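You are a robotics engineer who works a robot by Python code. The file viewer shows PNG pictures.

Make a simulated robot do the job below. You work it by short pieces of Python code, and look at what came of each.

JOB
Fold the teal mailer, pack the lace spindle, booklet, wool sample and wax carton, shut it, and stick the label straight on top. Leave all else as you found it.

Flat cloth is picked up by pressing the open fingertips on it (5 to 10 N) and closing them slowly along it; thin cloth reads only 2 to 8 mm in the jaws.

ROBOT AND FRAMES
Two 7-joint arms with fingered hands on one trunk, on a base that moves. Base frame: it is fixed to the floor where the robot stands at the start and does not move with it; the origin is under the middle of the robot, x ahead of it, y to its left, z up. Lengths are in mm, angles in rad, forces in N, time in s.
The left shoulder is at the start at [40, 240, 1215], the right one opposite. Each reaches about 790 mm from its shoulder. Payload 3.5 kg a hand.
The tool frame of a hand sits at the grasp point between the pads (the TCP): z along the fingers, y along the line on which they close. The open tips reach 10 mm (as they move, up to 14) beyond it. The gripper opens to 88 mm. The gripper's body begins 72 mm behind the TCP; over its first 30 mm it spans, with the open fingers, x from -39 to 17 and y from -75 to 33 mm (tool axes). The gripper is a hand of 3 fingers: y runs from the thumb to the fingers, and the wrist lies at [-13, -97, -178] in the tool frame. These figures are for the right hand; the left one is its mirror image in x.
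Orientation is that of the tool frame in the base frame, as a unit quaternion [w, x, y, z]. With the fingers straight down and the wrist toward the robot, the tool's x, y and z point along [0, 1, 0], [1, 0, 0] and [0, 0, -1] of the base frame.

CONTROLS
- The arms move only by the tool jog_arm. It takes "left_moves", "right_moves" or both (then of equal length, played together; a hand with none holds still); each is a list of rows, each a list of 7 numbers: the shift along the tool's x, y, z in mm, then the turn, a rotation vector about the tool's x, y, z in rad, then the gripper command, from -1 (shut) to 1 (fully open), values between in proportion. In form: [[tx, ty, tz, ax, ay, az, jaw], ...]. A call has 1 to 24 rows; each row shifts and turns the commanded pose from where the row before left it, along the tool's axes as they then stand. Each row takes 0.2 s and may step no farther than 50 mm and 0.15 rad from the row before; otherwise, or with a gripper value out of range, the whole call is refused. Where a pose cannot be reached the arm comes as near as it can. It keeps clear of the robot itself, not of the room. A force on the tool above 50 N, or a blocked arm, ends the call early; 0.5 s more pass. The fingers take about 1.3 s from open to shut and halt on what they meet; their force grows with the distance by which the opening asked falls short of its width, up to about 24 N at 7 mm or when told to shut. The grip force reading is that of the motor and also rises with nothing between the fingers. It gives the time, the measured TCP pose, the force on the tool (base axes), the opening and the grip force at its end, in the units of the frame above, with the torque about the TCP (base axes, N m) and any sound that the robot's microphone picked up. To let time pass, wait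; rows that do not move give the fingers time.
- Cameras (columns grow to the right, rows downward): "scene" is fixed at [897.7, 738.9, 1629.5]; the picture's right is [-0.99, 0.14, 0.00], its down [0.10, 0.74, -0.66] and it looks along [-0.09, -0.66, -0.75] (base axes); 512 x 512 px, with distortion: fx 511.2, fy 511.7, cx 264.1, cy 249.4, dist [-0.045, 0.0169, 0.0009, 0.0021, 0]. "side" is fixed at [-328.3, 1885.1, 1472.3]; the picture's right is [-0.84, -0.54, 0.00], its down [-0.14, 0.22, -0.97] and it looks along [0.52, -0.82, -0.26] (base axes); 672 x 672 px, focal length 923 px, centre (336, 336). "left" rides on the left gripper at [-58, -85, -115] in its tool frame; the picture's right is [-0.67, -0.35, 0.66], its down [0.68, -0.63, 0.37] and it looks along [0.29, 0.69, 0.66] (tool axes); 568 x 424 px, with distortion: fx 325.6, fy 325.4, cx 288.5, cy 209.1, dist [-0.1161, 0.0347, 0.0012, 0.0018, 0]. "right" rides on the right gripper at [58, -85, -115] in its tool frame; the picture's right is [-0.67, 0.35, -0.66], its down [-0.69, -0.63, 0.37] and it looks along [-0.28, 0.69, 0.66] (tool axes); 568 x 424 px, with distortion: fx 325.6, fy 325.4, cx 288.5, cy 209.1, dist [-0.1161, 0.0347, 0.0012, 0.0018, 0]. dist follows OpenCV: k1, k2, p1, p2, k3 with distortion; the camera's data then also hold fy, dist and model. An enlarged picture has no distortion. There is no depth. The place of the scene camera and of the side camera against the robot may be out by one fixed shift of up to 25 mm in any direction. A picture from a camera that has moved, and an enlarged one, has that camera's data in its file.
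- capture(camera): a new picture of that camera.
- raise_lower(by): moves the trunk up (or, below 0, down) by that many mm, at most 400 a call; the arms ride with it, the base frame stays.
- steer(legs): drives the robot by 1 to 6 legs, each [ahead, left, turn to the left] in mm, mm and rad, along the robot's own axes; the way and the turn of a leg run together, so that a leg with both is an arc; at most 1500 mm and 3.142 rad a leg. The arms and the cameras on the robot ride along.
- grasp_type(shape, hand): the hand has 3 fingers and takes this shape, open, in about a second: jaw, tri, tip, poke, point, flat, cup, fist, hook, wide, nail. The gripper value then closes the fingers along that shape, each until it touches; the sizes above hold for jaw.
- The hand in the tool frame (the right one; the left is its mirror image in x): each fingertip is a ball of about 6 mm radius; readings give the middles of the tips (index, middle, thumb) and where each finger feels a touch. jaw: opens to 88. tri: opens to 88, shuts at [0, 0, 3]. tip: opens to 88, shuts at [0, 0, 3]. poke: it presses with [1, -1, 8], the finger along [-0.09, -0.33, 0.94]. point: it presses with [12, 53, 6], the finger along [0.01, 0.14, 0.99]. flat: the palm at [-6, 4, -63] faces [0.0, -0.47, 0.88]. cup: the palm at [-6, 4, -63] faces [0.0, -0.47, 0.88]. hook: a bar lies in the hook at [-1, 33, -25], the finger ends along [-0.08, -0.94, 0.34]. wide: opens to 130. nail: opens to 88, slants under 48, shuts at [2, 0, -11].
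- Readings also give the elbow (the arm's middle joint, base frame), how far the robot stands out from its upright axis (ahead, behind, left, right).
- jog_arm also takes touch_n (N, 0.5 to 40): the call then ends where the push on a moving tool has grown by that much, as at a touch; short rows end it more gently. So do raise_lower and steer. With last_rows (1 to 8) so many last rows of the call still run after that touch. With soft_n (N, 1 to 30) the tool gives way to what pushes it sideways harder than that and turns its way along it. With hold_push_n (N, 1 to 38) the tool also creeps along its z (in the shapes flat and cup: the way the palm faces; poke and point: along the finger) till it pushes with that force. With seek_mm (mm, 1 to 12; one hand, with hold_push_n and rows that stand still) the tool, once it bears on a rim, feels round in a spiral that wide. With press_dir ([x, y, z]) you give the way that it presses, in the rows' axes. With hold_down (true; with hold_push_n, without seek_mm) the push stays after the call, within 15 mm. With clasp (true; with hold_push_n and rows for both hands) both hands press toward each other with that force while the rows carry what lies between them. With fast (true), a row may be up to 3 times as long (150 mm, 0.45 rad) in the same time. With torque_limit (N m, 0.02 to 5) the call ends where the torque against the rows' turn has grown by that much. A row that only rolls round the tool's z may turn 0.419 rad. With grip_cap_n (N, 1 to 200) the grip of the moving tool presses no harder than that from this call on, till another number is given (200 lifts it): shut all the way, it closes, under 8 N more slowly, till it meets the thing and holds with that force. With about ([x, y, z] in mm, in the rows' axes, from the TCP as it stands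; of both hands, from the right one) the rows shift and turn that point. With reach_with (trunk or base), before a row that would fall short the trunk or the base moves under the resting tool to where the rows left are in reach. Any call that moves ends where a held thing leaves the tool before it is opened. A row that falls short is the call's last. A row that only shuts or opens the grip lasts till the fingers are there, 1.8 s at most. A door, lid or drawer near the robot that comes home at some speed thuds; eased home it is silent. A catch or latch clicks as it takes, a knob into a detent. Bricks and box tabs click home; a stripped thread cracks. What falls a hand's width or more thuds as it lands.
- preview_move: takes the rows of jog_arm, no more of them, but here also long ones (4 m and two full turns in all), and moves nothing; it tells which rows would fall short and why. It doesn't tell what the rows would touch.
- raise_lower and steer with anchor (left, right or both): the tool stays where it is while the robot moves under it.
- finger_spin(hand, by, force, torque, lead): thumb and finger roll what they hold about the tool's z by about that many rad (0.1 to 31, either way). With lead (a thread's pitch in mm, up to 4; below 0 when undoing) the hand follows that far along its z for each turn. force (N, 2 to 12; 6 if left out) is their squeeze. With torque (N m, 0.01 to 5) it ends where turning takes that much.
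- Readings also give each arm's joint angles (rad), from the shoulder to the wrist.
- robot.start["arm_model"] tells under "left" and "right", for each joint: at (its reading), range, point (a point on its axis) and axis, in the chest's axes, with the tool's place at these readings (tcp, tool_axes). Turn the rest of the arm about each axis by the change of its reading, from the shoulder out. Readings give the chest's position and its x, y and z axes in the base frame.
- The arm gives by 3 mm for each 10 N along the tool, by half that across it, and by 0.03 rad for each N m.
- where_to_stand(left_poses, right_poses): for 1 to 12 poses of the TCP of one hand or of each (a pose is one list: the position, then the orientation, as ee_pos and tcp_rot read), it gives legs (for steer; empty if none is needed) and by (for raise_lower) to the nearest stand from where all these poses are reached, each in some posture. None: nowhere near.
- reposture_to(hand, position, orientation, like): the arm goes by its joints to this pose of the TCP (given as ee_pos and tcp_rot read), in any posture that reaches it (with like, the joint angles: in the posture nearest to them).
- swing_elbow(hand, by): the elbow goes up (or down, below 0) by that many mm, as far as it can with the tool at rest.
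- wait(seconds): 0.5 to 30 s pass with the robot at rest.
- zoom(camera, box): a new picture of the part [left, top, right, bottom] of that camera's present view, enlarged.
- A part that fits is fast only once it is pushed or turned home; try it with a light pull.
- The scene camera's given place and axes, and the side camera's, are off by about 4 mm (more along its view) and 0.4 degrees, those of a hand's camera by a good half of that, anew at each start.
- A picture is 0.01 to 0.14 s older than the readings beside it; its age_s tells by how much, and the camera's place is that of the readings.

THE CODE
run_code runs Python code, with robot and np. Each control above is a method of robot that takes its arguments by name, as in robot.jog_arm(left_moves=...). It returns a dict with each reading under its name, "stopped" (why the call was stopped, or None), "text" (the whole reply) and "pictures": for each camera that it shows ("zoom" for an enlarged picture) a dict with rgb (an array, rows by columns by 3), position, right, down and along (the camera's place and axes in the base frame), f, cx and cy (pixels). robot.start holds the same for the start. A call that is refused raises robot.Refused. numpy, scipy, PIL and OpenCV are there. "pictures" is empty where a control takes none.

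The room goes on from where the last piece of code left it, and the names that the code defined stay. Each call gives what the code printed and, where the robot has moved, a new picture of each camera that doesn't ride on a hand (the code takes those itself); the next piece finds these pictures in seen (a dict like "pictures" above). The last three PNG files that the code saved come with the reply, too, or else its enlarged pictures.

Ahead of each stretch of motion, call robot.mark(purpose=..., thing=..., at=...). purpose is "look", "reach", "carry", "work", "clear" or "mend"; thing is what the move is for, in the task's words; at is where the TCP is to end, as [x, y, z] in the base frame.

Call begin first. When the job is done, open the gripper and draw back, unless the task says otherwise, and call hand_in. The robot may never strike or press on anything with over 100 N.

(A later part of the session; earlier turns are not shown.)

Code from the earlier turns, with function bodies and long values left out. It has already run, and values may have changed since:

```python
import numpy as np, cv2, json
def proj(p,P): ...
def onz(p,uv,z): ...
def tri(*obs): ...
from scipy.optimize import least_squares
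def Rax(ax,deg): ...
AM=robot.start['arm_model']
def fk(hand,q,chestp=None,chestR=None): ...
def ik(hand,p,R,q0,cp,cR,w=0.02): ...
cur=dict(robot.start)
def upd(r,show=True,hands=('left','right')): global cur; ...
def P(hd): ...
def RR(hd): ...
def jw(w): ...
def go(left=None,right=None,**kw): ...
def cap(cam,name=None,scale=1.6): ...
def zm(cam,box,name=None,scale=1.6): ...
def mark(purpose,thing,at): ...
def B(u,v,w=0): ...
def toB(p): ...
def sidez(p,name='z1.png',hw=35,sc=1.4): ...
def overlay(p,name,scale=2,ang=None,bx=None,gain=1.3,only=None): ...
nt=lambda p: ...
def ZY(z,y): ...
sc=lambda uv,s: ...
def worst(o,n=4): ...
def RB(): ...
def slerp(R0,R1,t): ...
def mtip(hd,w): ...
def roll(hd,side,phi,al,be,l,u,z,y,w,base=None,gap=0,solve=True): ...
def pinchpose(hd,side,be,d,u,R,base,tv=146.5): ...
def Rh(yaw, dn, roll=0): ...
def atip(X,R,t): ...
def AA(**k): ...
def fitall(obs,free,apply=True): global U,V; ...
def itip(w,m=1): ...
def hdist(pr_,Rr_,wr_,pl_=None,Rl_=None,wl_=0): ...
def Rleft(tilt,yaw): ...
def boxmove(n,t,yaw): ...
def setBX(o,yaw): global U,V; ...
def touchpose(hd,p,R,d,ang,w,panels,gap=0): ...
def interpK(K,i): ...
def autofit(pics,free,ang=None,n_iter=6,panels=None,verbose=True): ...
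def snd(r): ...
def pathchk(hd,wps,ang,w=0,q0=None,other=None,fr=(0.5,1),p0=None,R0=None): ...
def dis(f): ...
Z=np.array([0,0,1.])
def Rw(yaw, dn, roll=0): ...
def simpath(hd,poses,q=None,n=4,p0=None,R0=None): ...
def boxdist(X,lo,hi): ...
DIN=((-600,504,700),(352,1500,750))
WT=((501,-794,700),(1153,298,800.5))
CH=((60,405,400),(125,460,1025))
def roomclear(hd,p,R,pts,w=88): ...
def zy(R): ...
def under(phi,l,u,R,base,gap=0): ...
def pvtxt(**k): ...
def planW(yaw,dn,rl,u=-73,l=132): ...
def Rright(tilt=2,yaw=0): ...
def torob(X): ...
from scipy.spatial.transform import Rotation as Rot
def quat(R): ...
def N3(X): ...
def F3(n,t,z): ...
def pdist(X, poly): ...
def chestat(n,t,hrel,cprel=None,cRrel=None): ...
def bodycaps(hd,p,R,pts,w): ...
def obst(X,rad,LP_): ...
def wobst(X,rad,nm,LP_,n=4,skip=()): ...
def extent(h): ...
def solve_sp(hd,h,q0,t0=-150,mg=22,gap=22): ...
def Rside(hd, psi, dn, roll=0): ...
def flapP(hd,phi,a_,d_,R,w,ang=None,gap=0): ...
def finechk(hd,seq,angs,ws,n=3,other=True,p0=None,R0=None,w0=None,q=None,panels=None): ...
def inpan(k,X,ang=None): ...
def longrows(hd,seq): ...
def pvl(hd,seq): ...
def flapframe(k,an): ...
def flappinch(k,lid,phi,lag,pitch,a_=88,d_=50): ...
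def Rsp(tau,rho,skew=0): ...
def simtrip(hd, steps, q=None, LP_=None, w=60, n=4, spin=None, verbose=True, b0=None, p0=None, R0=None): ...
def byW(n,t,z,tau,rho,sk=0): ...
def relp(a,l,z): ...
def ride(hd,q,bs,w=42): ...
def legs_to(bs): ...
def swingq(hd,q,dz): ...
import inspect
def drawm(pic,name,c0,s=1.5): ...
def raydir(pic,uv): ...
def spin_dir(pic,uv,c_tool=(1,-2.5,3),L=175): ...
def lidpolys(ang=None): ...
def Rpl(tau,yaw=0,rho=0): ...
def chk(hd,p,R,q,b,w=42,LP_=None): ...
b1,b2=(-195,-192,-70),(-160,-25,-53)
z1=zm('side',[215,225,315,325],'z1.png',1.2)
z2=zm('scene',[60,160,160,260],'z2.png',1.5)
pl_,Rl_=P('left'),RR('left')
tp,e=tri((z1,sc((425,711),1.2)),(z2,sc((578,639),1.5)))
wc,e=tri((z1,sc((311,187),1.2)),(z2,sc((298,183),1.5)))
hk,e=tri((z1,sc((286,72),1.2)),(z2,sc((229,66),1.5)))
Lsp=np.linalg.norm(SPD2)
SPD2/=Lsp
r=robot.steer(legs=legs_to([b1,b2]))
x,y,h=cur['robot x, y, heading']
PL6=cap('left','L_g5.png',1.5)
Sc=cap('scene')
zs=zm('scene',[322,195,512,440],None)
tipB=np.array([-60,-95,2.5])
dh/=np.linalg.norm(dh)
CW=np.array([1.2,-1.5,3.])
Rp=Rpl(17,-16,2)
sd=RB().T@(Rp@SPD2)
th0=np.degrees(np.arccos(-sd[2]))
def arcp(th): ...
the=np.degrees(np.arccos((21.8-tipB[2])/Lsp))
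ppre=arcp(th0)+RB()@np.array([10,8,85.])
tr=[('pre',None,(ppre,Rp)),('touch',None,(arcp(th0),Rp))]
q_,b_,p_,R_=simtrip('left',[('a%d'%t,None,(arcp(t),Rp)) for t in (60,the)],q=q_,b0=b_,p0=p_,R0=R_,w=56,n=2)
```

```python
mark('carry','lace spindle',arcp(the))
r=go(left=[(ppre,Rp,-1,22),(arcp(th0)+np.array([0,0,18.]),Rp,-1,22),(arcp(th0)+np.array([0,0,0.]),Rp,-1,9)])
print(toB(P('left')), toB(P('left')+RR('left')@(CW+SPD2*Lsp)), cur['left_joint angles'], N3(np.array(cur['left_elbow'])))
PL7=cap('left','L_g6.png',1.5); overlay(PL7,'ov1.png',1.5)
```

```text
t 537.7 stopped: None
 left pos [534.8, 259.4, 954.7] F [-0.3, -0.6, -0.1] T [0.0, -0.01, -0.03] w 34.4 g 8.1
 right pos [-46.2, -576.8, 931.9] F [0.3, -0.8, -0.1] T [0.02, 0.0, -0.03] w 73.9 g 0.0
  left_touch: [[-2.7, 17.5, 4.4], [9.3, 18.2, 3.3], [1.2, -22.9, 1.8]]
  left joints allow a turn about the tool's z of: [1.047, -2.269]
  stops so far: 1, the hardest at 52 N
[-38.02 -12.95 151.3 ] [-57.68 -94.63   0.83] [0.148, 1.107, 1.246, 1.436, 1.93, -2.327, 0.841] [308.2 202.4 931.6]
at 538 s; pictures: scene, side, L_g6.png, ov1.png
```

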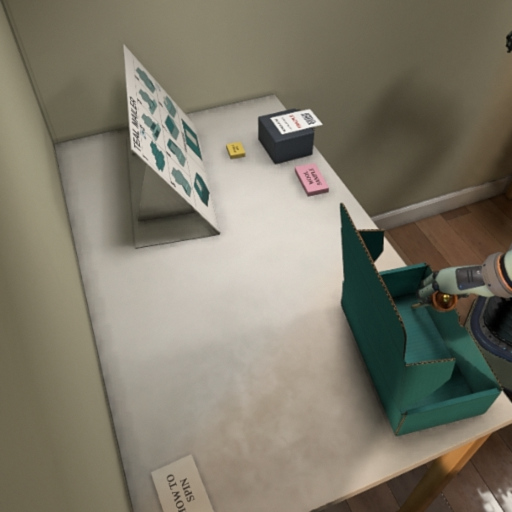

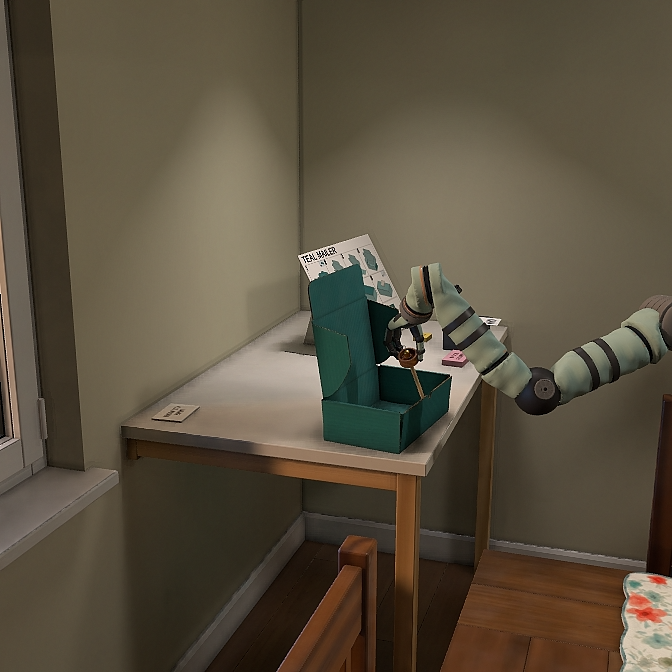

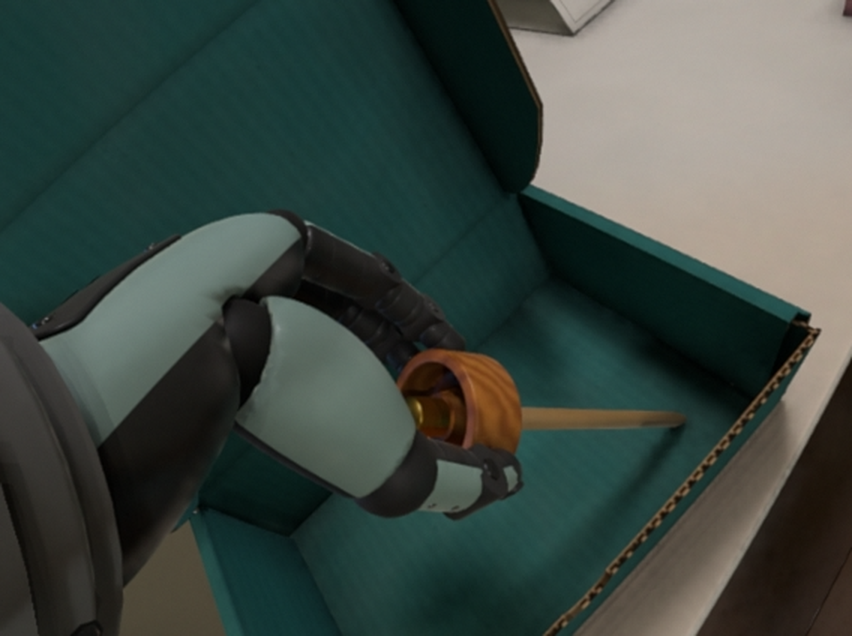

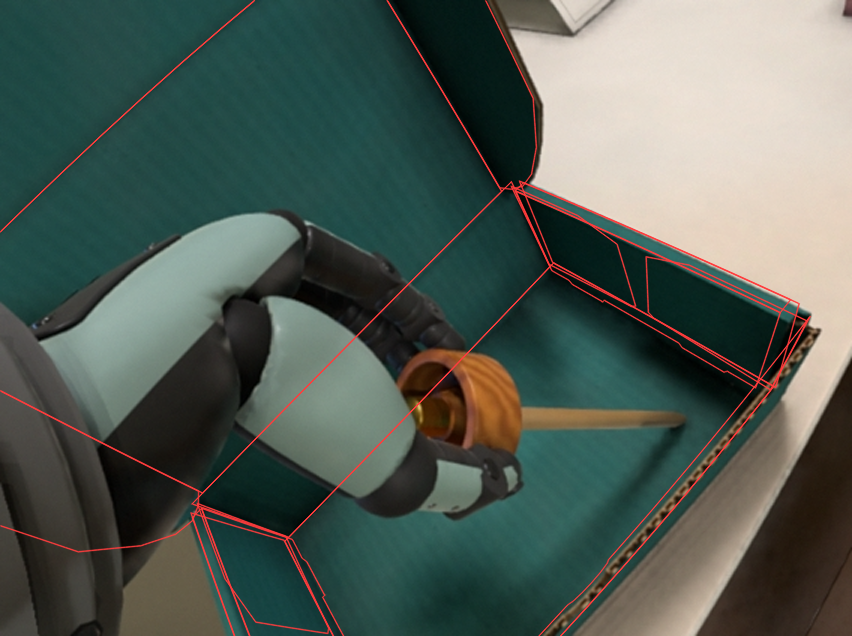

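```python
r=go(left=[(arcp(t),Rp,-1,-1) for t in np.linspace(th0,58,8)[1:]],grip_cap_n=4.5)
print(toB(P('left')), cur['left_fingertips'], cur['left_joint angles'], N3(np.array(cur['left_elbow'])))
PL8=cap('left','L_g7.png',1.5)
```

```text
t 539.7 stopped: None
 left pos [539.5, 316.6, 898.9] F [0.0, -0.6, 0.5] T [-0.02, -0.01, -0.01] w 34.6 g 3.1
 right pos [-46.3, -576.8, 932.0] F [-0.2, -0.8, -0.5] T [0.01, 0.01, 0.02] w 73.9 g 0.0
  left_touch: [[-4.2, 17.0, 5.2], [8.1, 17.5, 2.7], [1.3, -22.1, 2.7]]
  left joints allow a turn about the tool's z of: [0.698, -2.094]
  stops so far: 1, the hardest at 52 N
[-26.2   43.21  95.5 ] [[-5.1, 21.1, 3.5], [9.4, 22.1, 2.9], [-1.2, -26.8, 2.8]] [0.216, 1.056, 1.356, 1.21, 1.733, -2.285, 0.517] [312.3 192.7 919.2]
at 540 s; pictures: scene, side, L_g7.png
```

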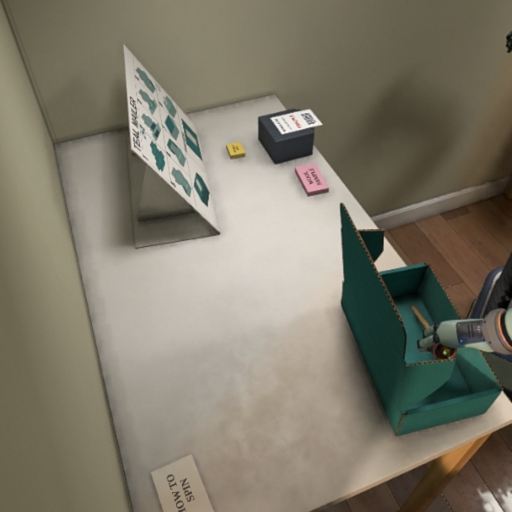

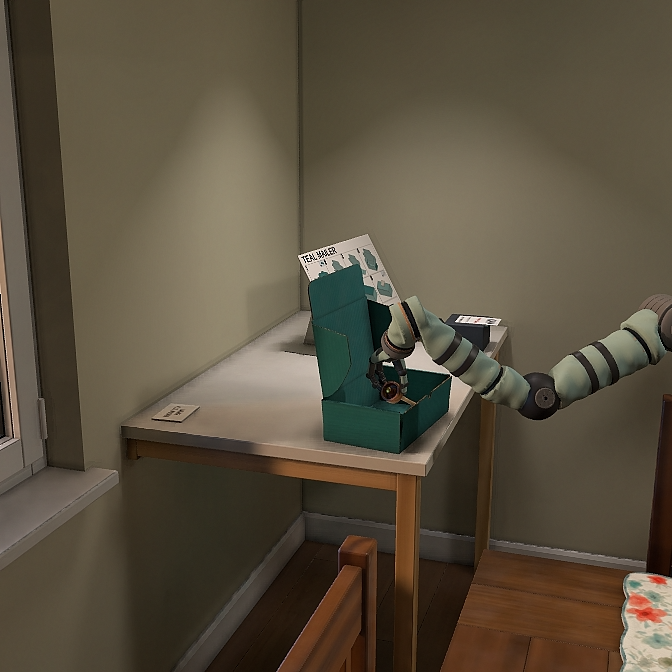

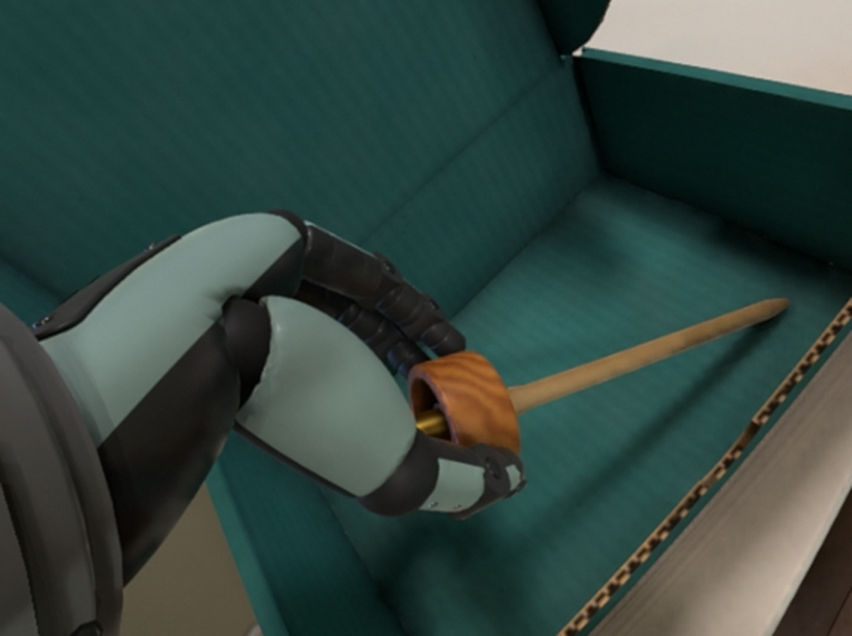

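```python
print('tip',toB(onz(PL8,sc((787,303),1.5),806)))
r=go(left=[(arcp(t),Rp,-1,-1) for t in np.linspace(58,80.5,7)[1:]],show=False)
print(toB(P('left')),cur['left_contact_force'],r['stopped'])
r=go(left=[(arcp(the)-np.array([0,0,3.]),Rp,-1,3)],touch_n=1.5)
print(toB(P('left')), cur['left_fingertips'], cur['left_joint angles'], N3(np.array(cur['left_elbow'])))
PL9=cap('left','L_g8.png',1.5)
```

```text
tip [-60.85 -98.03   2.6 ]
[-17.64  65.62  43.5 ] [0.0, 0.8, 0.3] stopped in row 6 (left hand): the held thing left the tool; the commanded pose is now the measured one
t 542.5 stopped: stopped in row 2 (left hand): the force on the tool changed by as much as was asked; the commanded pose now lies on the row's line, as far along as the tool got
 left pos [545.9, 338.9, 847.4] F [-0.3, 0.1, 0.9] T [0.04, -0.04, -0.01] w 23.7 g 2.9
 right pos [-46.3, -576.9, 931.9] F [-0.8, 1.0, 0.2] T [-0.05, -0.03, -0.02] w 73.9 g 0.0
  left_touch: [None, [8.5, 15.2, 9.1], [2.1, -13.8, 5.8]]
  left joints allow a turn about the tool's z of: [0.524, -2.269]
  stops so far: 1, the hardest at 52 N
  stopped in row 2 (left hand): the force on the tool changed by as much as was asked; the commanded pose now lies on the row's line, as far along as the tool got
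[-17.07  64.54  44.  ] [[-4.9, 14.3, 2.4], [9.8, 16.3, 2.8], [-0.7, -16.6, 2.1]] [0.257, 1.011, 1.396, 1.075, 1.543, -2.14, 0.255] [309.5 180.9 912.2]
at 542 s; pictures: scene, side, L_g8.png
```

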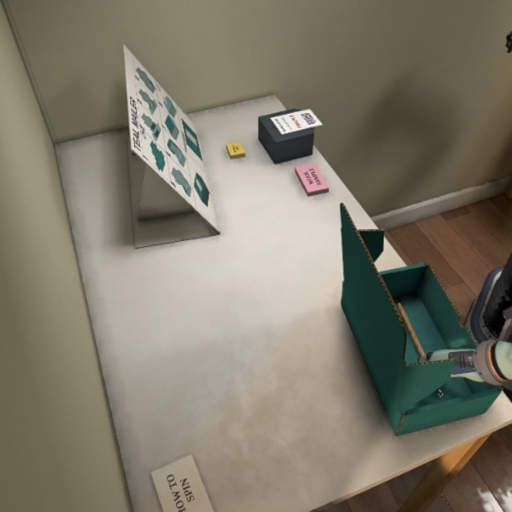

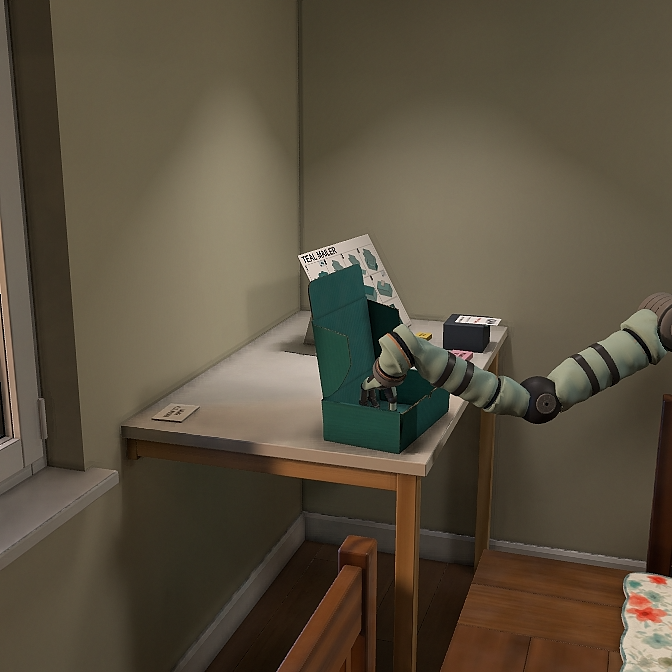

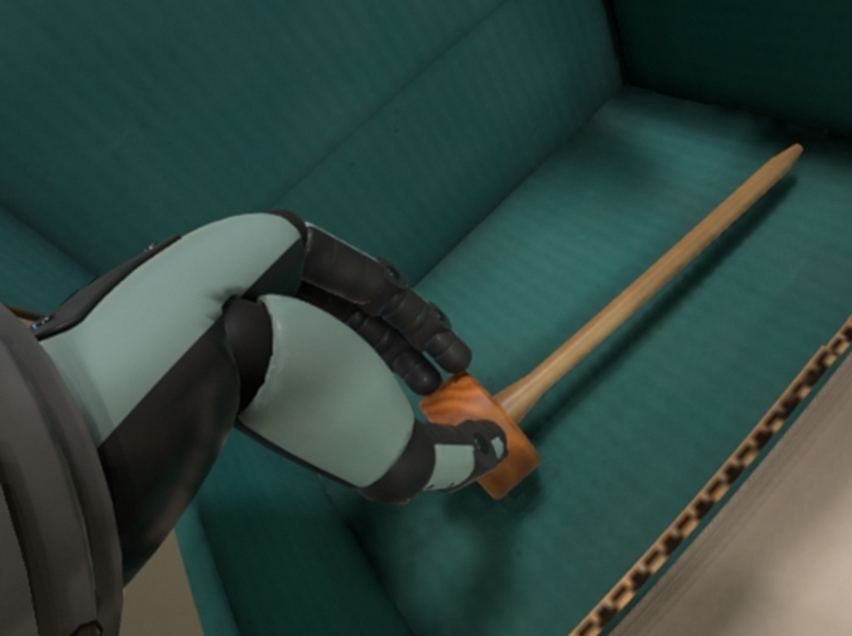

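```python
Sc=cap('scene'); zs=zm('scene',[370,285,490,405],'z2.png',1.5)
for w in (3,10,20): print(w,'tip',toB(onz(PL9,sc((800,147),1.5),803.4+w)))
print('whorl',toB(onz(PL9,sc((480,436),1.5),803.4+21.5)))
for t in cur['left_fingertips']: print(toB(P('left')+RR('left')@np.array(t)))
```

```text
3 tip [ -26.99 -114.2     3.  ]
10 tip [ -29.99 -106.81   10.  ]
20 tip [-34.28 -96.27  20.  ]
whorl [-16.97  66.92  21.5 ]
[-4.84 55.42 42.72]
[ 0.8  68.31 38.  ]
[-33.42  67.91  42.67]
at 542 s; pictures: z2.png
```

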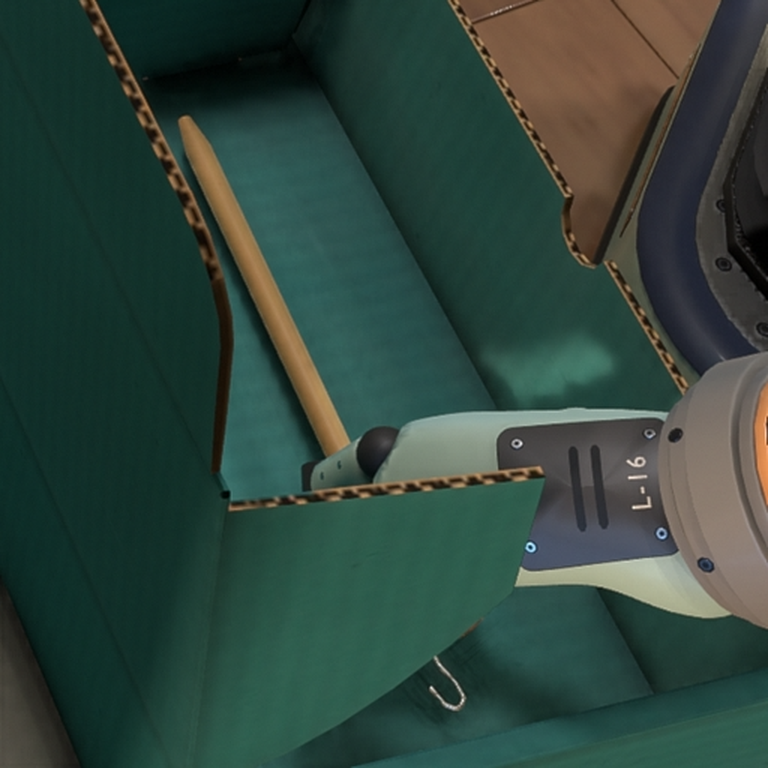

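```python
p1=P('left')+RB()@np.array([-24,-1,-0.5])
_=simtrip('left',[('sl',None,(p1,RR('left')))],w=34,n=2)
mark('carry','lace spindle',p1)
r=go(left=[(p1,None,-1,6)],touch_n=3)
PL9=cap('left','L_g9.png',1.5)
print(toB(P('left')))
for w in (3,10,20): print(w,'tip',toB(onz(PL9,sc((800,147),1.5),803.4+w)))
```

```text
sl e 0 [ 0.21  0.93  1.4   1.23  1.63 -2.21  0.36] tcp [590. 191. 847.] elb [292. 192. 888.] wr [ 531.  287. 1016.] | ('i2/card', 516.9) ('m1/wall', 497.7) ('m3/table', 34.3) ('t1/front', 8.8)
t 543.9 stopped: None
 left pos [521.5, 333.4, 848.8] F [0.7, -0.7, 3.0] T [-0.01, -0.06, -0.02] w 18.8 g 4.7
 right pos [-47.2, -576.3, 932.8] F [-0.1, -0.1, 0.7] T [0.04, -0.03, 0.02] w 73.9 g 0.0
  left_touch: [[-1.6, 12.8, 9.3], [12.7, 14.2, 9.9], [2.8, -14.6, 9.1]]
  left joints allow a turn about the tool's z of: [0.698, -1.571]
  stops so far: 1, the hardest at 52 N
[-41.96  62.13  45.4 ]
3 tip [ -52.74 -117.86    3.  ]
10 tip [ -55.77 -110.48   10.  ]
20 tip [-60.1  -99.94  20.  ]
at 544 s; pictures: scene, side, L_g9.png
```

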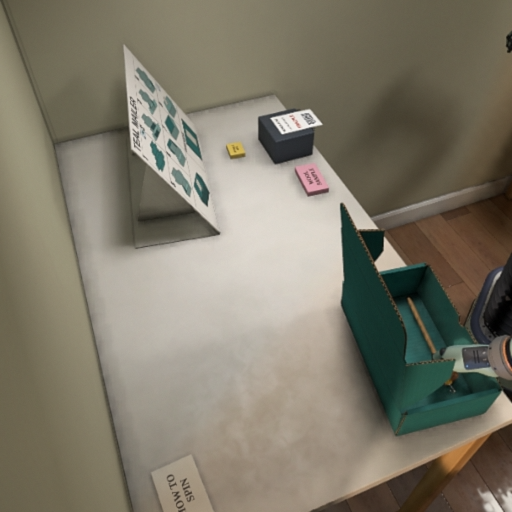

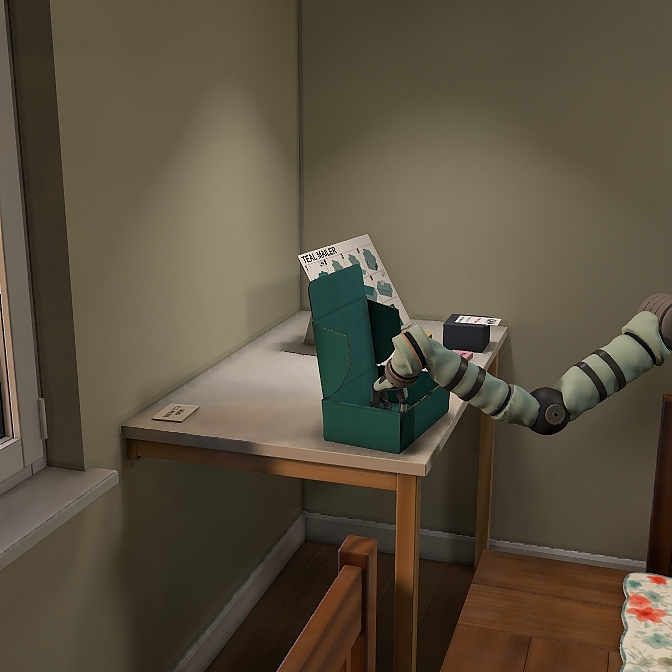

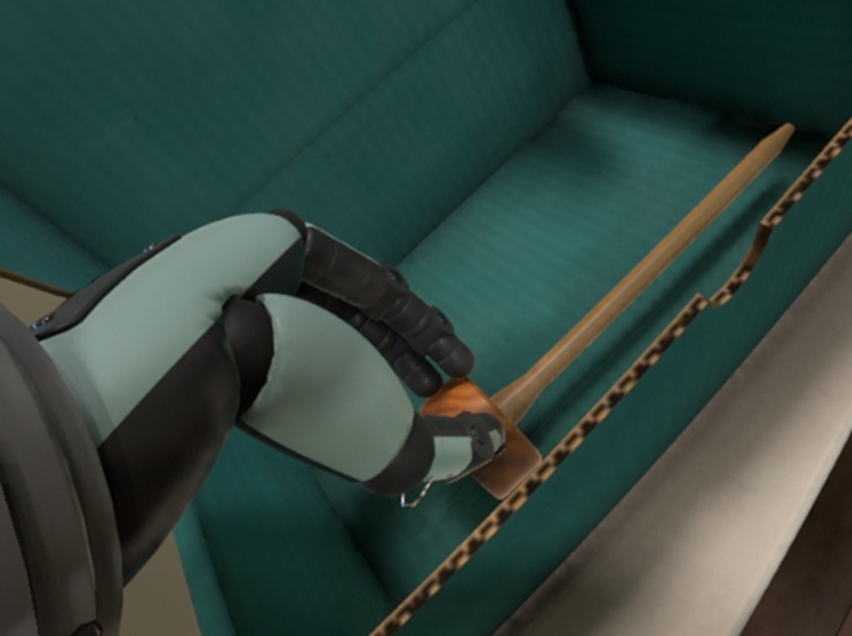

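```python
print(robot.start['stands out'])
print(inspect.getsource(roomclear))
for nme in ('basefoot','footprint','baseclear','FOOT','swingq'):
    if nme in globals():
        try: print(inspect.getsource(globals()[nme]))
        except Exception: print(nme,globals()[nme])
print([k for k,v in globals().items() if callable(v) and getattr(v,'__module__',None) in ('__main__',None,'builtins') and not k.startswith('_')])
Sc=cap('scene'); zb=zm('scene',[130,432,230,512],'z2.png',1.6)
Sd=cap('side'); zb2=sidez(np.array([993,467,803.]),'z1.png',35,1.2)
```

```text
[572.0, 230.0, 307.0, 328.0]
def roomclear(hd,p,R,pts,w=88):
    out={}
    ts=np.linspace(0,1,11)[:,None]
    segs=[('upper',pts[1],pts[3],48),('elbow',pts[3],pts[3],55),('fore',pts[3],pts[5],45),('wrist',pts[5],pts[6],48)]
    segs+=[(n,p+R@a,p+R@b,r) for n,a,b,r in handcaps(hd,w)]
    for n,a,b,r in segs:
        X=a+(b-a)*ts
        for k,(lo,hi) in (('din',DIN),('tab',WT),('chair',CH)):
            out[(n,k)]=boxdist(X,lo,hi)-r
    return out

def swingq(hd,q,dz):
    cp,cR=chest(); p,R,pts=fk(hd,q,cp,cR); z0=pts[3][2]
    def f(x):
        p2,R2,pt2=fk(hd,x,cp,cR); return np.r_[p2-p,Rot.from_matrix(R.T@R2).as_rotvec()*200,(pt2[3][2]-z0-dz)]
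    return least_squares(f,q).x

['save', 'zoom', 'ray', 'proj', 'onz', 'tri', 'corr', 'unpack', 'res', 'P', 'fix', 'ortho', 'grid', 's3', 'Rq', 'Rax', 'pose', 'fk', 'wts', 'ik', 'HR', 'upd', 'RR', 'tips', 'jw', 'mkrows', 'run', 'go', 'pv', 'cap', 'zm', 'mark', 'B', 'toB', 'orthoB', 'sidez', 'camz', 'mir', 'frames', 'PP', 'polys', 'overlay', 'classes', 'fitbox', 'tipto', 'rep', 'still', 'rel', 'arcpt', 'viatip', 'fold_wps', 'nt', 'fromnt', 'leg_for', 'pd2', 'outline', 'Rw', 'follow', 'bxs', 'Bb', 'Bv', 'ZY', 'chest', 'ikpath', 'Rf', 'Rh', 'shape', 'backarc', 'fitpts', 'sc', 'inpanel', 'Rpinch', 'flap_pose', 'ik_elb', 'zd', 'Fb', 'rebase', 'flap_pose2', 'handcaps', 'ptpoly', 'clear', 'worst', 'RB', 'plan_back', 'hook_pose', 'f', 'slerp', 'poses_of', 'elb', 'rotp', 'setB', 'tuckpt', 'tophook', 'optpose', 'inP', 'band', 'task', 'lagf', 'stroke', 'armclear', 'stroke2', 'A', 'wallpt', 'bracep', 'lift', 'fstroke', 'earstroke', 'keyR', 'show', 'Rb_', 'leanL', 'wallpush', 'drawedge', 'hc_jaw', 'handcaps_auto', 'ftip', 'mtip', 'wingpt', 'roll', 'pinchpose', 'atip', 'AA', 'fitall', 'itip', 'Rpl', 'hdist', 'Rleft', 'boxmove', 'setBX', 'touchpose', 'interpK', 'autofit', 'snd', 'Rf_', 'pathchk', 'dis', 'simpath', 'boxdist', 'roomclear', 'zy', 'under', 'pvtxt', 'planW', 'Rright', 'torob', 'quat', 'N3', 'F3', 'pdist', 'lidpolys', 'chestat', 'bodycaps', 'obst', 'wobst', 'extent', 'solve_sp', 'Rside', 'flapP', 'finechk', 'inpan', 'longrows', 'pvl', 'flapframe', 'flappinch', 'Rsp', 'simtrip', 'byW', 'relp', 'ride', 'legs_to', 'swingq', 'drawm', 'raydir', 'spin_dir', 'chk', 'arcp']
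at 544 s; pictures: z2.png, z1.png
```

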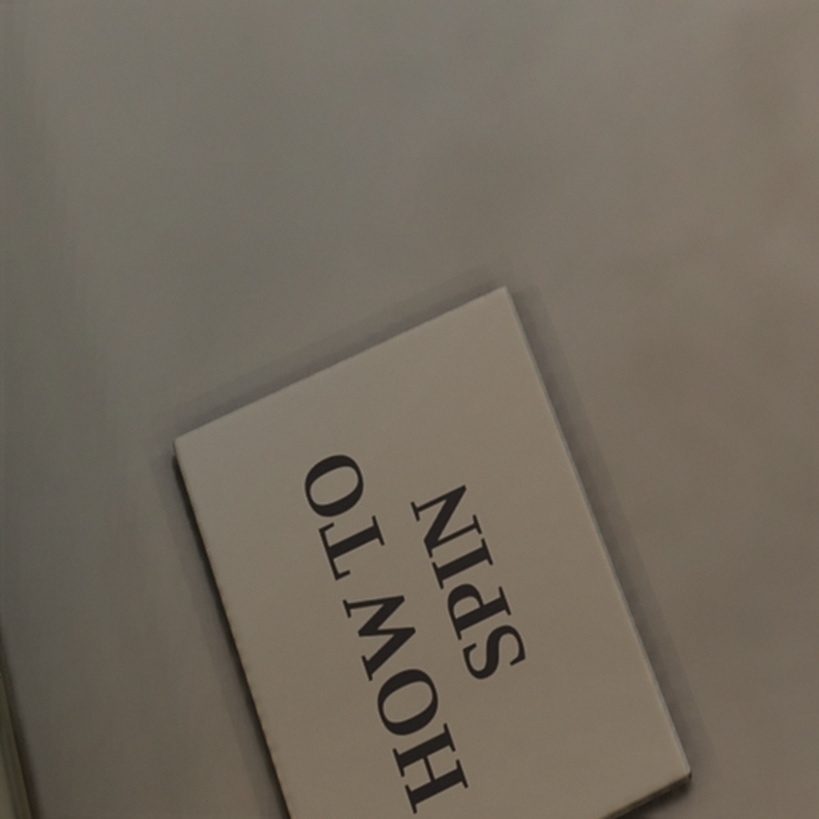

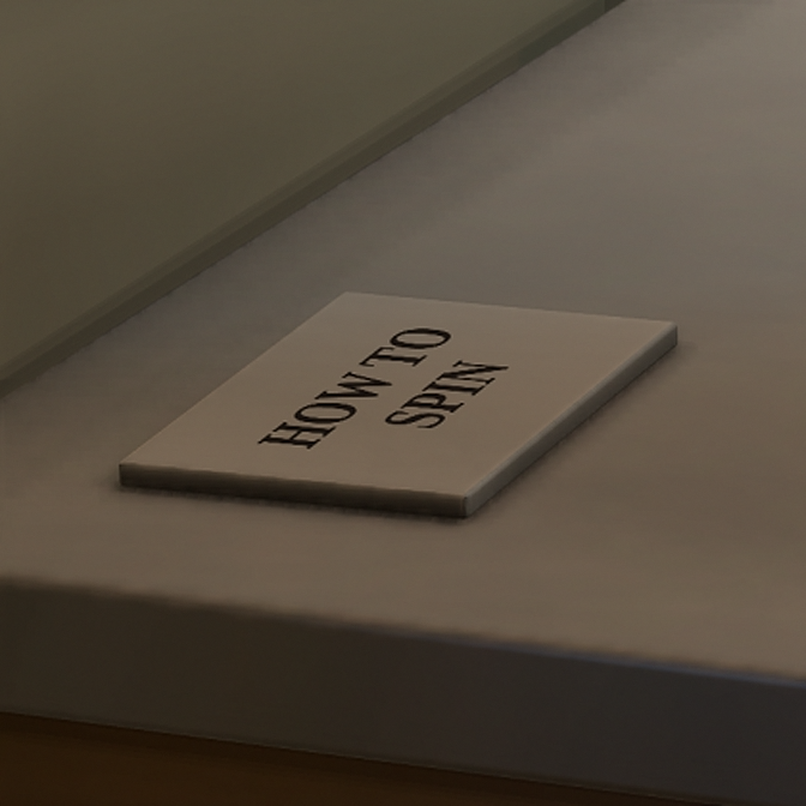

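```python
print(DIN,WT,CH)
zs=zm('scene',[380,200,512,512],'z2.png',1.6)
z3=zm('side',[272,372,672,672],'z1.png',1.4)
print(zs['rgb'].shape,z3['rgb'].shape)
```

```text
((-600, 504, 700), (352, 1500, 750)) ((501, -794, 700), (1153, 298, 800.5)) ((60, 405, 400), (125, 460, 1025))
(512, 512, 3) (672, 672, 3)
at 544 s; pictures: z2.png, z1.png
```

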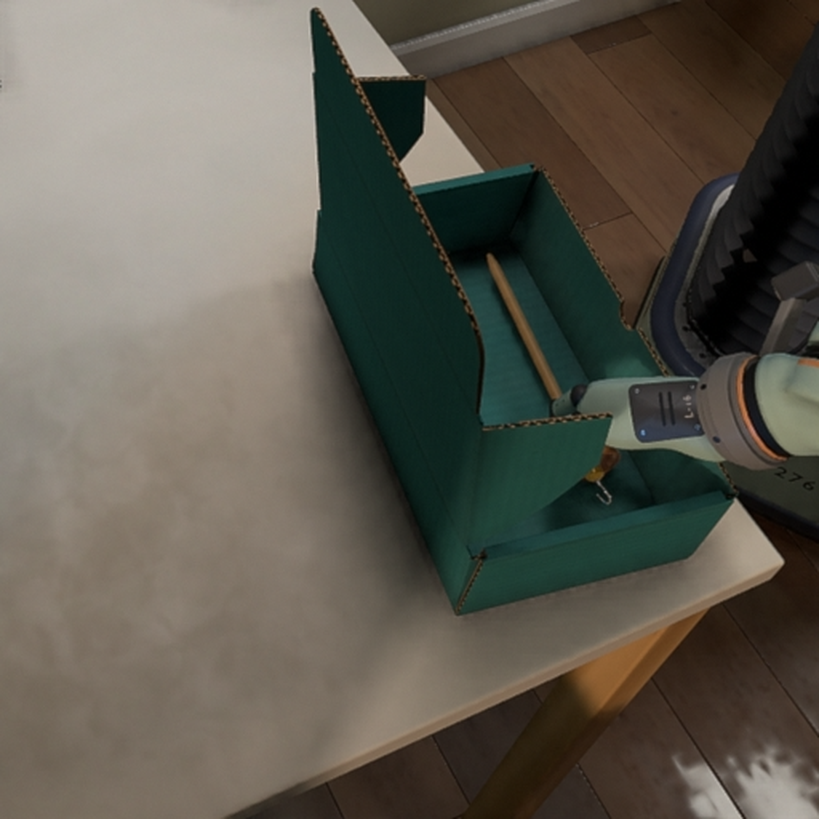

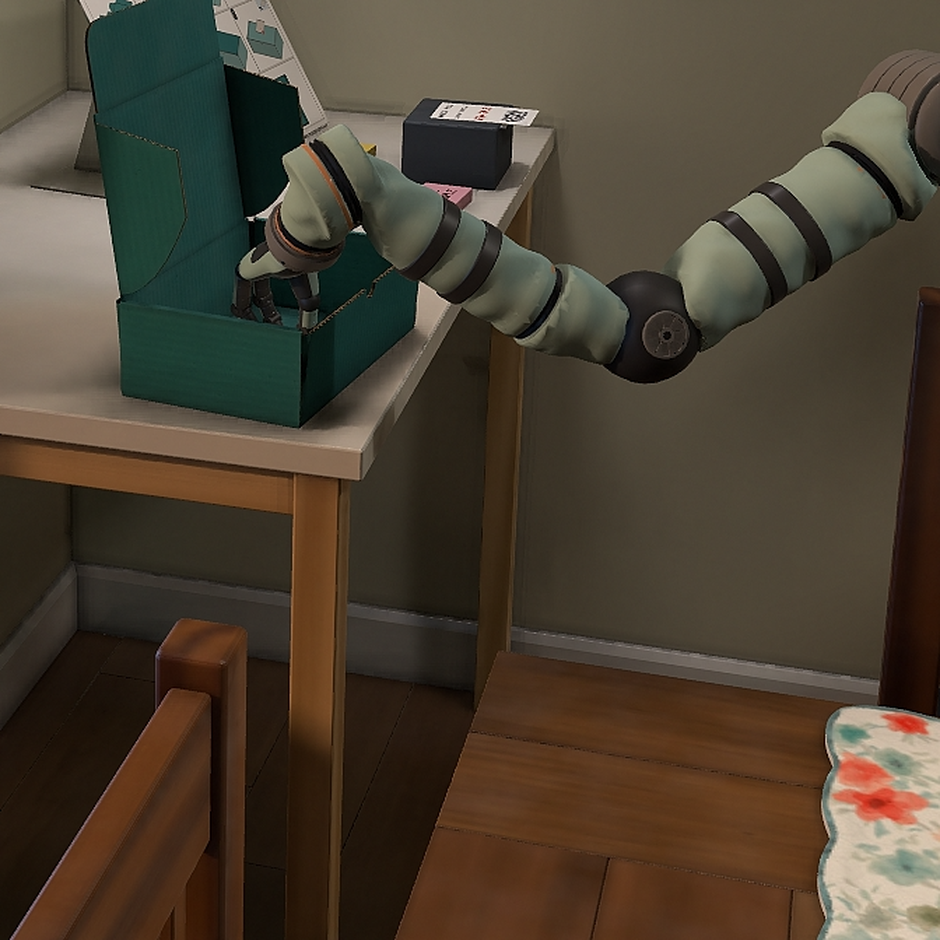

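```python
x,y,h=cur['robot x, y, heading']
def relof(X): return Rax(Z,-np.degrees(h))@(X-np.array([x,y,0]))
for uv in [(750,503),(815,535)]: print('skirt',[relof(onz(zs,sc(uv,1.6),z_)).round() for z_ in (20,50)])
for uv in [(648,335),(680,385),(700,195),(668,255)]: print('ring',[relof(onz(zs,sc(uv,1.6),z_)).round() for z_ in (180,230,280)])
cs=[]
for a,b in (((176,440),(346,293)),((505,288),(677,323)),((689,772),(467,497))):
    X,e=tri((zb,sc(a,1.6)),(zb2,sc(b,1.2))); print(X.round(1),N3(X).round(1),e); cs.append(X)
cs2=[onz(zb,sc(a,1.6),805) for a in ((176,440),(505,288),(689,772))]; print(np.round(cs2,1))
bkc=(cs2[0]+cs2[2])/2; yb=cs2[0]-cs2[1]; lb=cs2[2]-cs2[1]; print(bkc,np.linalg.norm(yb),np.linalg.norm(lb),np.degrees(np.arctan2(yb[1],yb[0])),np.degrees(np.arctan2(lb[1],lb[0]))-90)
```

```text
skirt [array([ 21., 167.,  20.]), array([ 27., 187.,  50.])]
skirt [array([-61., 168.,  20.]), array([-54., 189.,  50.])]
ring [array([222., 106., 180.]), array([226., 146., 230.]), array([229., 186., 280.])]
ring [array([166., 159., 180.]), array([172., 197., 230.]), array([177., 235., 280.])]
ring [array([ 227., -164.,  180.]), array([ 230., -115.,  230.]), array([234., -66., 280.])]
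ring [array([236., -36., 180.]), array([239.,   9., 230.]), array([242.,  54., 280.])]
[1040.9  431.3  805.3] [1116.3  153.   805.3] [0.4, 0.4]
[975.7 409.9 805.3] [1047.8  148.9  805.3] [0.7, 0.7]
[944.8 503.8 805.3] [1041.7  247.6  805.3] [0.6, 0.6]
[[1041.3  431.5  805. ]
 [ 976.1  410.3  805. ]
 [ 945.2  504.2  805. ]]
[993.22 467.83 805.  ] 68.4742062656231 98.86691400329778 18.020297837631123 18.254107164737945
at 544 s; pictures: none, as the robot has not moved
```

```python
def Rvert(yaw_deg,tilt=0,side=0):
    # vertical hand, y along base yaw; tilt>0: fingers point toward +y (wrist back); side>0: fingers toward the right
    R=ZY(np.array([0,0,-1.]),np.array([1.,0,0]))
    R=Rax(np.array([1.,0,0]),-side)@R
    R=Rax(np.array([0,1.,0]),-tilt)@R
    return Rax(Z,yaw_deg)@R
Rbk=Rvert(18.1,0); pbk=np.array([993.2,467.8,800.5+6+3.0])
pl_,Rl_=P('left'),RR('left')
def simroom(hd,steps,q=None,w=60,n=6,b0=None,p0=None,R0=None):
    q=np.array(cur[hd+'_joint angles']) if q is None else q
    x,y,h=cur['robot x, y, heading']; b0=np.r_[nt(np.array([x,y,0]))[:2],np.degrees(h)-14.7] if b0 is None else np.array(b0,float)
    p0=P(hd) if p0 is None else p0; R0=RR(hd) if R0 is None else R0; best={}
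    for name,b1,pr_ in steps:
        b1=b0 if b1 is None else np.array(b1,float)
        for s in np.linspace(0,1,n+1)[1:]:
            cp,cR=chestat(*(b0+(b1-b0)*s))
            if pr_ is None: p,R,pts=fk(hd,q,cp,cR)
            else:
                p=p0+(pr_[0]-p0)*s; R=slerp(R0,pr_[1],s); q,e1,e2,pts=ik(hd,p,R,q,cp,cR)
            for k,v in roomclear(hd,p,R,pts,w).items():
                if k[1]!='tab' or k[0] in('upper','elbow','fore'): best[k+(name,)]=min(best.get(k+(name,),1e9),v)
        b0,p0,R0=b1,p,R
    print('room',worst(best,3))
for S2 in [(250,150,-45),(255,135,-38)]:
    tr=[('up',None,(pl_+RB()@np.array([4,4,95.]),Rl_)),('out',None,(F3(520,320,1000),Rvert(5,0,12))),('drive',S2,None),
        ('side',None,(F3(1000,380,930),Rvert(18.1,0,8))),('above',None,(pbk+np.array([0,0,45.]),Rbk)),('down',None,(pbk,Rbk))]
    simtrip('left',tr,w=76,n=8); simroom('left',tr,w=76); ride('right',np.array(cur['right_joint angles']),[S2]); print()
```

```text
up e 0 [ 0.14  1.15  1.39  1.19  1.85 -2.34  0.59] tcp [594. 194. 944.] elb [311. 215. 948.] wr [ 534.  288. 1113.] | ('i3/card', 512.7) ('m1/wall', 498.1) ('m3/table', 47.5) ('t3/front', -5.1)
out e 0 [-0.23  1.13  1.8   1.3   1.98 -2.51  0.76] tcp [ 520.  320. 1000.] elb [258. 281. 969.] wr [ 433.  385. 1171.] | ('i3/card', 549.2) ('m1/wall', 507.6) ('m3/table', 137.8) ('m1/flL', 34.7)
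drive e 0 [-0.23  1.13  1.8   1.3   1.98 -2.51  0.76] tcp [ 879.  592. 1000.] elb [626. 515. 969.] wr [ 784.  644. 1171.] | ('sh/card', 640.7) ('m1/wall', 217.6) ('upper/table', 184.0) ('sh/front', 104.4)
side e 0 [ 0.2   1.04  1.04  1.61  1.47 -2.13  1.02] tcp [1000.  380.  930.] elb [689. 435. 912.] wr [ 901.  412. 1104.] | ('sh/card', 632.3) ('m2/wall', 98.3) ('upper/table', 159.5) ('upper/sL', 70.2)
above e 0 [ 0.67  0.97  0.35  1.34  0.99 -1.85  1.1 ] tcp [1079.  200.  854.] elb [749. 324. 912.] wr [ 982.  207. 1032.] | ('cam/card', 430.7) ('i2/wall', 18.8) ('m3/table', 45.0) ('upper/flL', 0.7)
down e 0 [ 0.61  0.93  0.33  1.32  0.92 -1.71  1.06] tcp [1079.  200.  810.] elb [738. 328. 895.] wr [982. 207. 987.] | ('cam/card', 428.8) ('i2/wall', 18.8) ('m3/table', -0.0) ('upper/flL', 1.6)
room [('elbow/tab', 44.0), ('upper/tab', 51.0), ('fore/tab', 54.0)]
right (250, 150, -45) right wall 207 dispenser 185

up e 0 [ 0.14  1.15  1.39  1.19  1.85 -2.34  0.59] tcp [594. 194. 944.] elb [311. 215. 948.] wr [ 534.  288. 1113.] | ('i3/card', 512.7) ('m1/wall', 498.1) ('m3/table', 47.5) ('t3/front', -5.1)
out e 0 [-0.23  1.13  1.8   1.3   1.98 -2.51  0.76] tcp [ 520.  320. 1000.] elb [258. 281. 969.] wr [ 433.  385. 1171.] | ('i3/card', 549.2) ('m1/wall', 507.6) ('m3/table', 137.8) ('m1/flL', 34.7)
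drive e 0 [-0.23  1.13  1.8   1.3   1.98 -2.51  0.76] tcp [ 826.  651. 1000.] elb [583. 544. 969.] wr [ 725.  690. 1171.] | ('sh/card', 655.5) ('i2/wall', 272.6) ('sh/plate', 657.3) ('sh/front', 109.6)
side e 0 [ 0.34  1.08  0.82  1.59  1.47 -2.07  1.03] tcp [1000.  380.  930.] elb [683. 449. 921.] wr [ 901.  412. 1104.] | ('cam/card', 633.8) ('m2/wall', 98.3) ('upper/table', 161.9) ('upper/sL', 80.2)
above e 0 [ 0.83  0.92  0.17  1.29  0.97 -1.81  1.1 ] tcp [1079.  200.  854.] elb [746. 326. 919.] wr [ 982.  207. 1032.] | ('cam/card', 430.7) ('i2/wall', 18.8) ('m3/table', 45.0) ('upper/flL', 7.0)
down e 0 [ 0.77  0.89  0.15  1.26  0.9  -1.68  1.07] tcp [1079.  200.  810.] elb [737. 330. 902.] wr [982. 207. 987.] | ('cam/card', 428.8) ('i2/wall', 18.8) ('m3/table', -0.0) ('upper/flL', 7.7)
room [('elbow/tab', 51.5), ('upper/tab', 58.5), ('fore/tab', 61.5)]
right (255, 135, -38) right wall 207 dispenser 130
at 544 s; pictures: none, as the robot has not moved
```

```python
pout=F3(520,320,1000); Rout=Rvert(5,0,12)
mark('clear','lace spindle',pout)
r=go(left=[(pl_+np.array([0,0,4.]),None,jw(30),-2),(pl_+RB()@np.array([6,4,40.]),None,jw(32),-2),(pl_+RB()@np.array([4,14,100.]),None,jw(40),30),(pout,Rout,jw(80),32)],grip_cap_n=200)
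print(cur['left_joint angles'], N3(np.array(cur['left_elbow'])))
Sc=cap('scene'); zs=zm('scene',[370,285,490,405],'z2.png',1.5)
```

```text
t 547.4 stopped: None
 left pos [421.0, 441.3, 997.5] F [0.4, -1.0, 0.5] T [-0.01, 0.0, 0.03] w 80.4 g 0.2
 right pos [-46.8, -576.1, 932.9] F [0.4, -1.0, -0.3] T [0.02, 0.02, -0.03] w 73.9 g 0.1
  left joints allow a turn about the tool's z of: [0.873, -1.92]
  stops so far: 1, the hardest at 52 N
[-0.326, 1.11, 1.784, 1.279, 1.981, -2.393, 0.684] [245.5 287.1 973.7]
at 547 s; pictures: scene, side, z2.png
```

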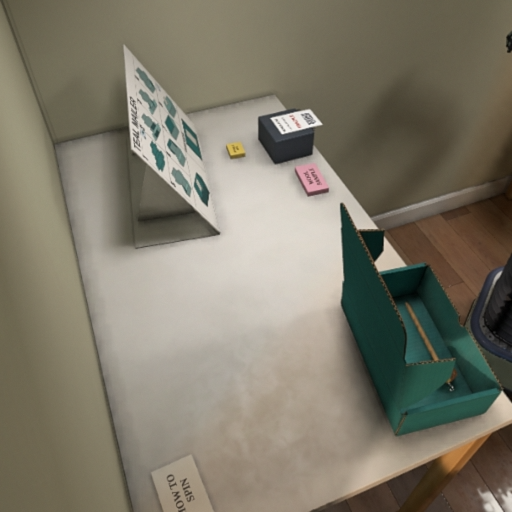

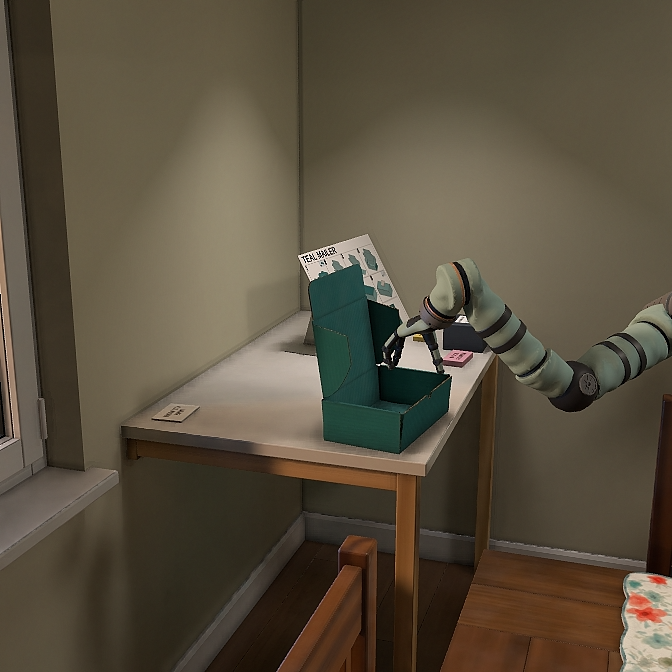

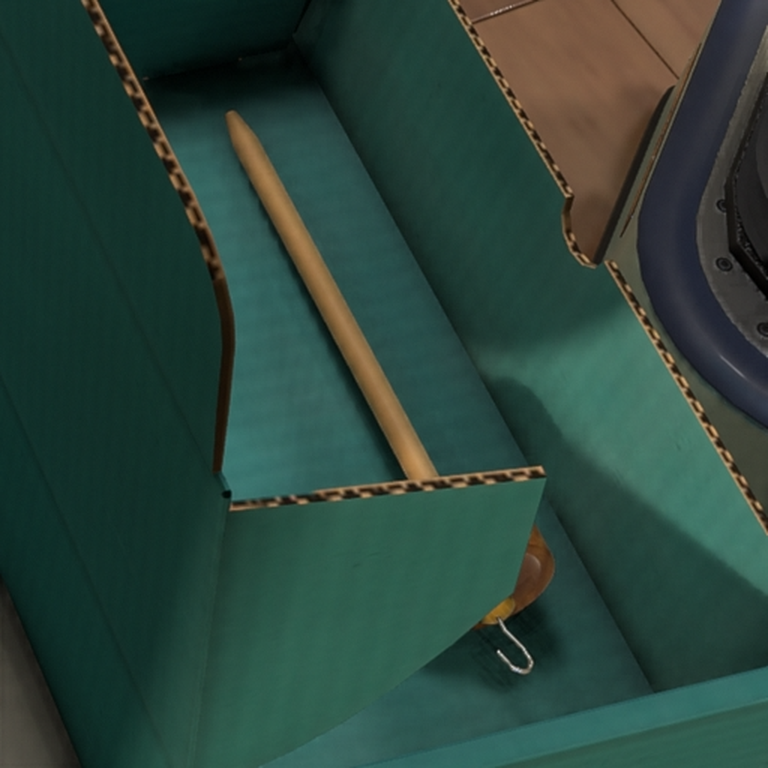

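```python
print('tip',toB(onz(zs,sc((232,112),1.5),806)),'hook',toB(onz(zs,sc((527,670),1.5),803.4+25)))
S2=(252,140,-42)
q1,b_,p_,R_=simtrip('left',[('drive',S2,None)],w=80,n=14); simroom('left',[('drive',S2,None)],w=80,n=12)
cp,cR=chestat(*S2)
def ik_ez(hd,p,R,q,cp,cR,ez):
    lo,hi=np.array(AM[hd]['range']).T
    def f(x):
        p2,R2,pt2=fk(hd,x,cp,cR); return np.r_[p2-p,Rot.from_matrix(R.T@R2).as_rotvec()*200,0.3*(pt2[3][2]-ez)]
    return least_squares(f,np.clip(q,lo+.05,hi-.05),bounds=(lo+.02,hi-.02)).x
pside=F3(1030,330,900); Rside_=Rvert(18.1,0,5)
for ez in (980,1020):
    q2=ik_ez('left',pside,Rside_,q1,cp,cR,ez); print(ez,q1.round(2),q2.round(2))
    best={}
    for s in np.linspace(0,1,9):
        p,R,pts=fk('left',q1+(q2-q1)*s,cp,cR); X,rad,nm=bodycaps('left',p,R,pts,80)
        for k,v in obst(X,rad,lidpolys()).items():
            for i,x_ in enumerate(v): best[(nm[i],k)]=min(best.get((nm[i],k),1e9),x_)
        if s in (0.25,0.5,0.75): print('  ',N3(p).round())
    print(worst(best,3))
    simtrip('left',[('above',None,(pbk+np.array([0,0,40.]),Rbk)),('down',None,(pbk,Rbk))],q=q2,b0=S2,p0=pside,R0=Rside_,w=80,n=4)
```

```text
tip [ -50.8  -109.09    2.6 ] hook [-36.52  96.03  25.  ]
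drive e 0 [-0.33  1.11  1.78  1.28  1.98 -2.39  0.68] tcp [853. 622. 993.] elb [591. 534. 972.] wr [ 756.  668. 1165.] | ('sh/card', 646.0) ('m2/wall', 242.9) ('upper/table', 185.4) ('sh/front', 107.7)
room [('elbow/chair', 118.6), ('upper/chair', 125.6), ('fore/chair', 128.6)]
980 [-0.33  1.11  1.78  1.28  1.98 -2.39  0.68] [ 0.08  1.31  0.59  1.53  1.46 -1.63  1.1 ]
   [918. 553. 975.]
   [970. 479. 953.]
   [1008.  404.  929.]
[('i2/wall', 66.8), ('m2/wall', 66.8), ('m1/wall', 67.7)]
above e 0 [ 0.69  1.17  0.01  1.32  1.17 -1.66  1.22] tcp [1079.  200.  850.] elb [751. 362. 955.] wr [ 982.  207. 1027.] | ('cam/card', 430.4) ('i2/wall', 17.3) ('m3/table', 40.0) ('upper/flL', 26.1)
down e 0 [ 0.64  1.12 -0.01  1.3   1.09 -1.55  1.19] tcp [1079.  200.  810.] elb [745. 362. 938.] wr [982. 207. 987.] | ('cam/card', 428.8) ('i2/wall', 17.3) ('m3/table', 0.0) ('upper/flL', 26.5)
1020 [-0.33  1.11  1.78  1.28  1.98 -2.39  0.68] [-0.08  1.44  0.56  1.52  1.53 -1.44  1.11]
   [924. 546. 988.]
   [978. 468. 970.]
   [1013.  394.  941.]
[('i2/wall', 66.8), ('m2/wall', 66.8), ('m1/wall', 67.7)]
above e 0 [ 0.69  1.26 -0.12  1.32  1.24 -1.58  1.26] tcp [1079.  200.  850.] elb [753. 374. 976.] wr [ 982.  207. 1027.] | ('cam/card', 430.4) ('i2/wall', 17.3) ('m3/table', 40.0) ('upper/flL', 32.0)
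down e 0 [ 0.65  1.21 -0.14  1.3   1.16 -1.48  1.24] tcp [1079.  200.  810.] elb [748. 372. 959.] wr [982. 207. 987.] | ('cam/card', 428.8) ('i2/wall', 17.3) ('m3/table', 0.0) ('upper/flL', 32.0)
at 547 s; pictures: none, as the robot has not moved
```

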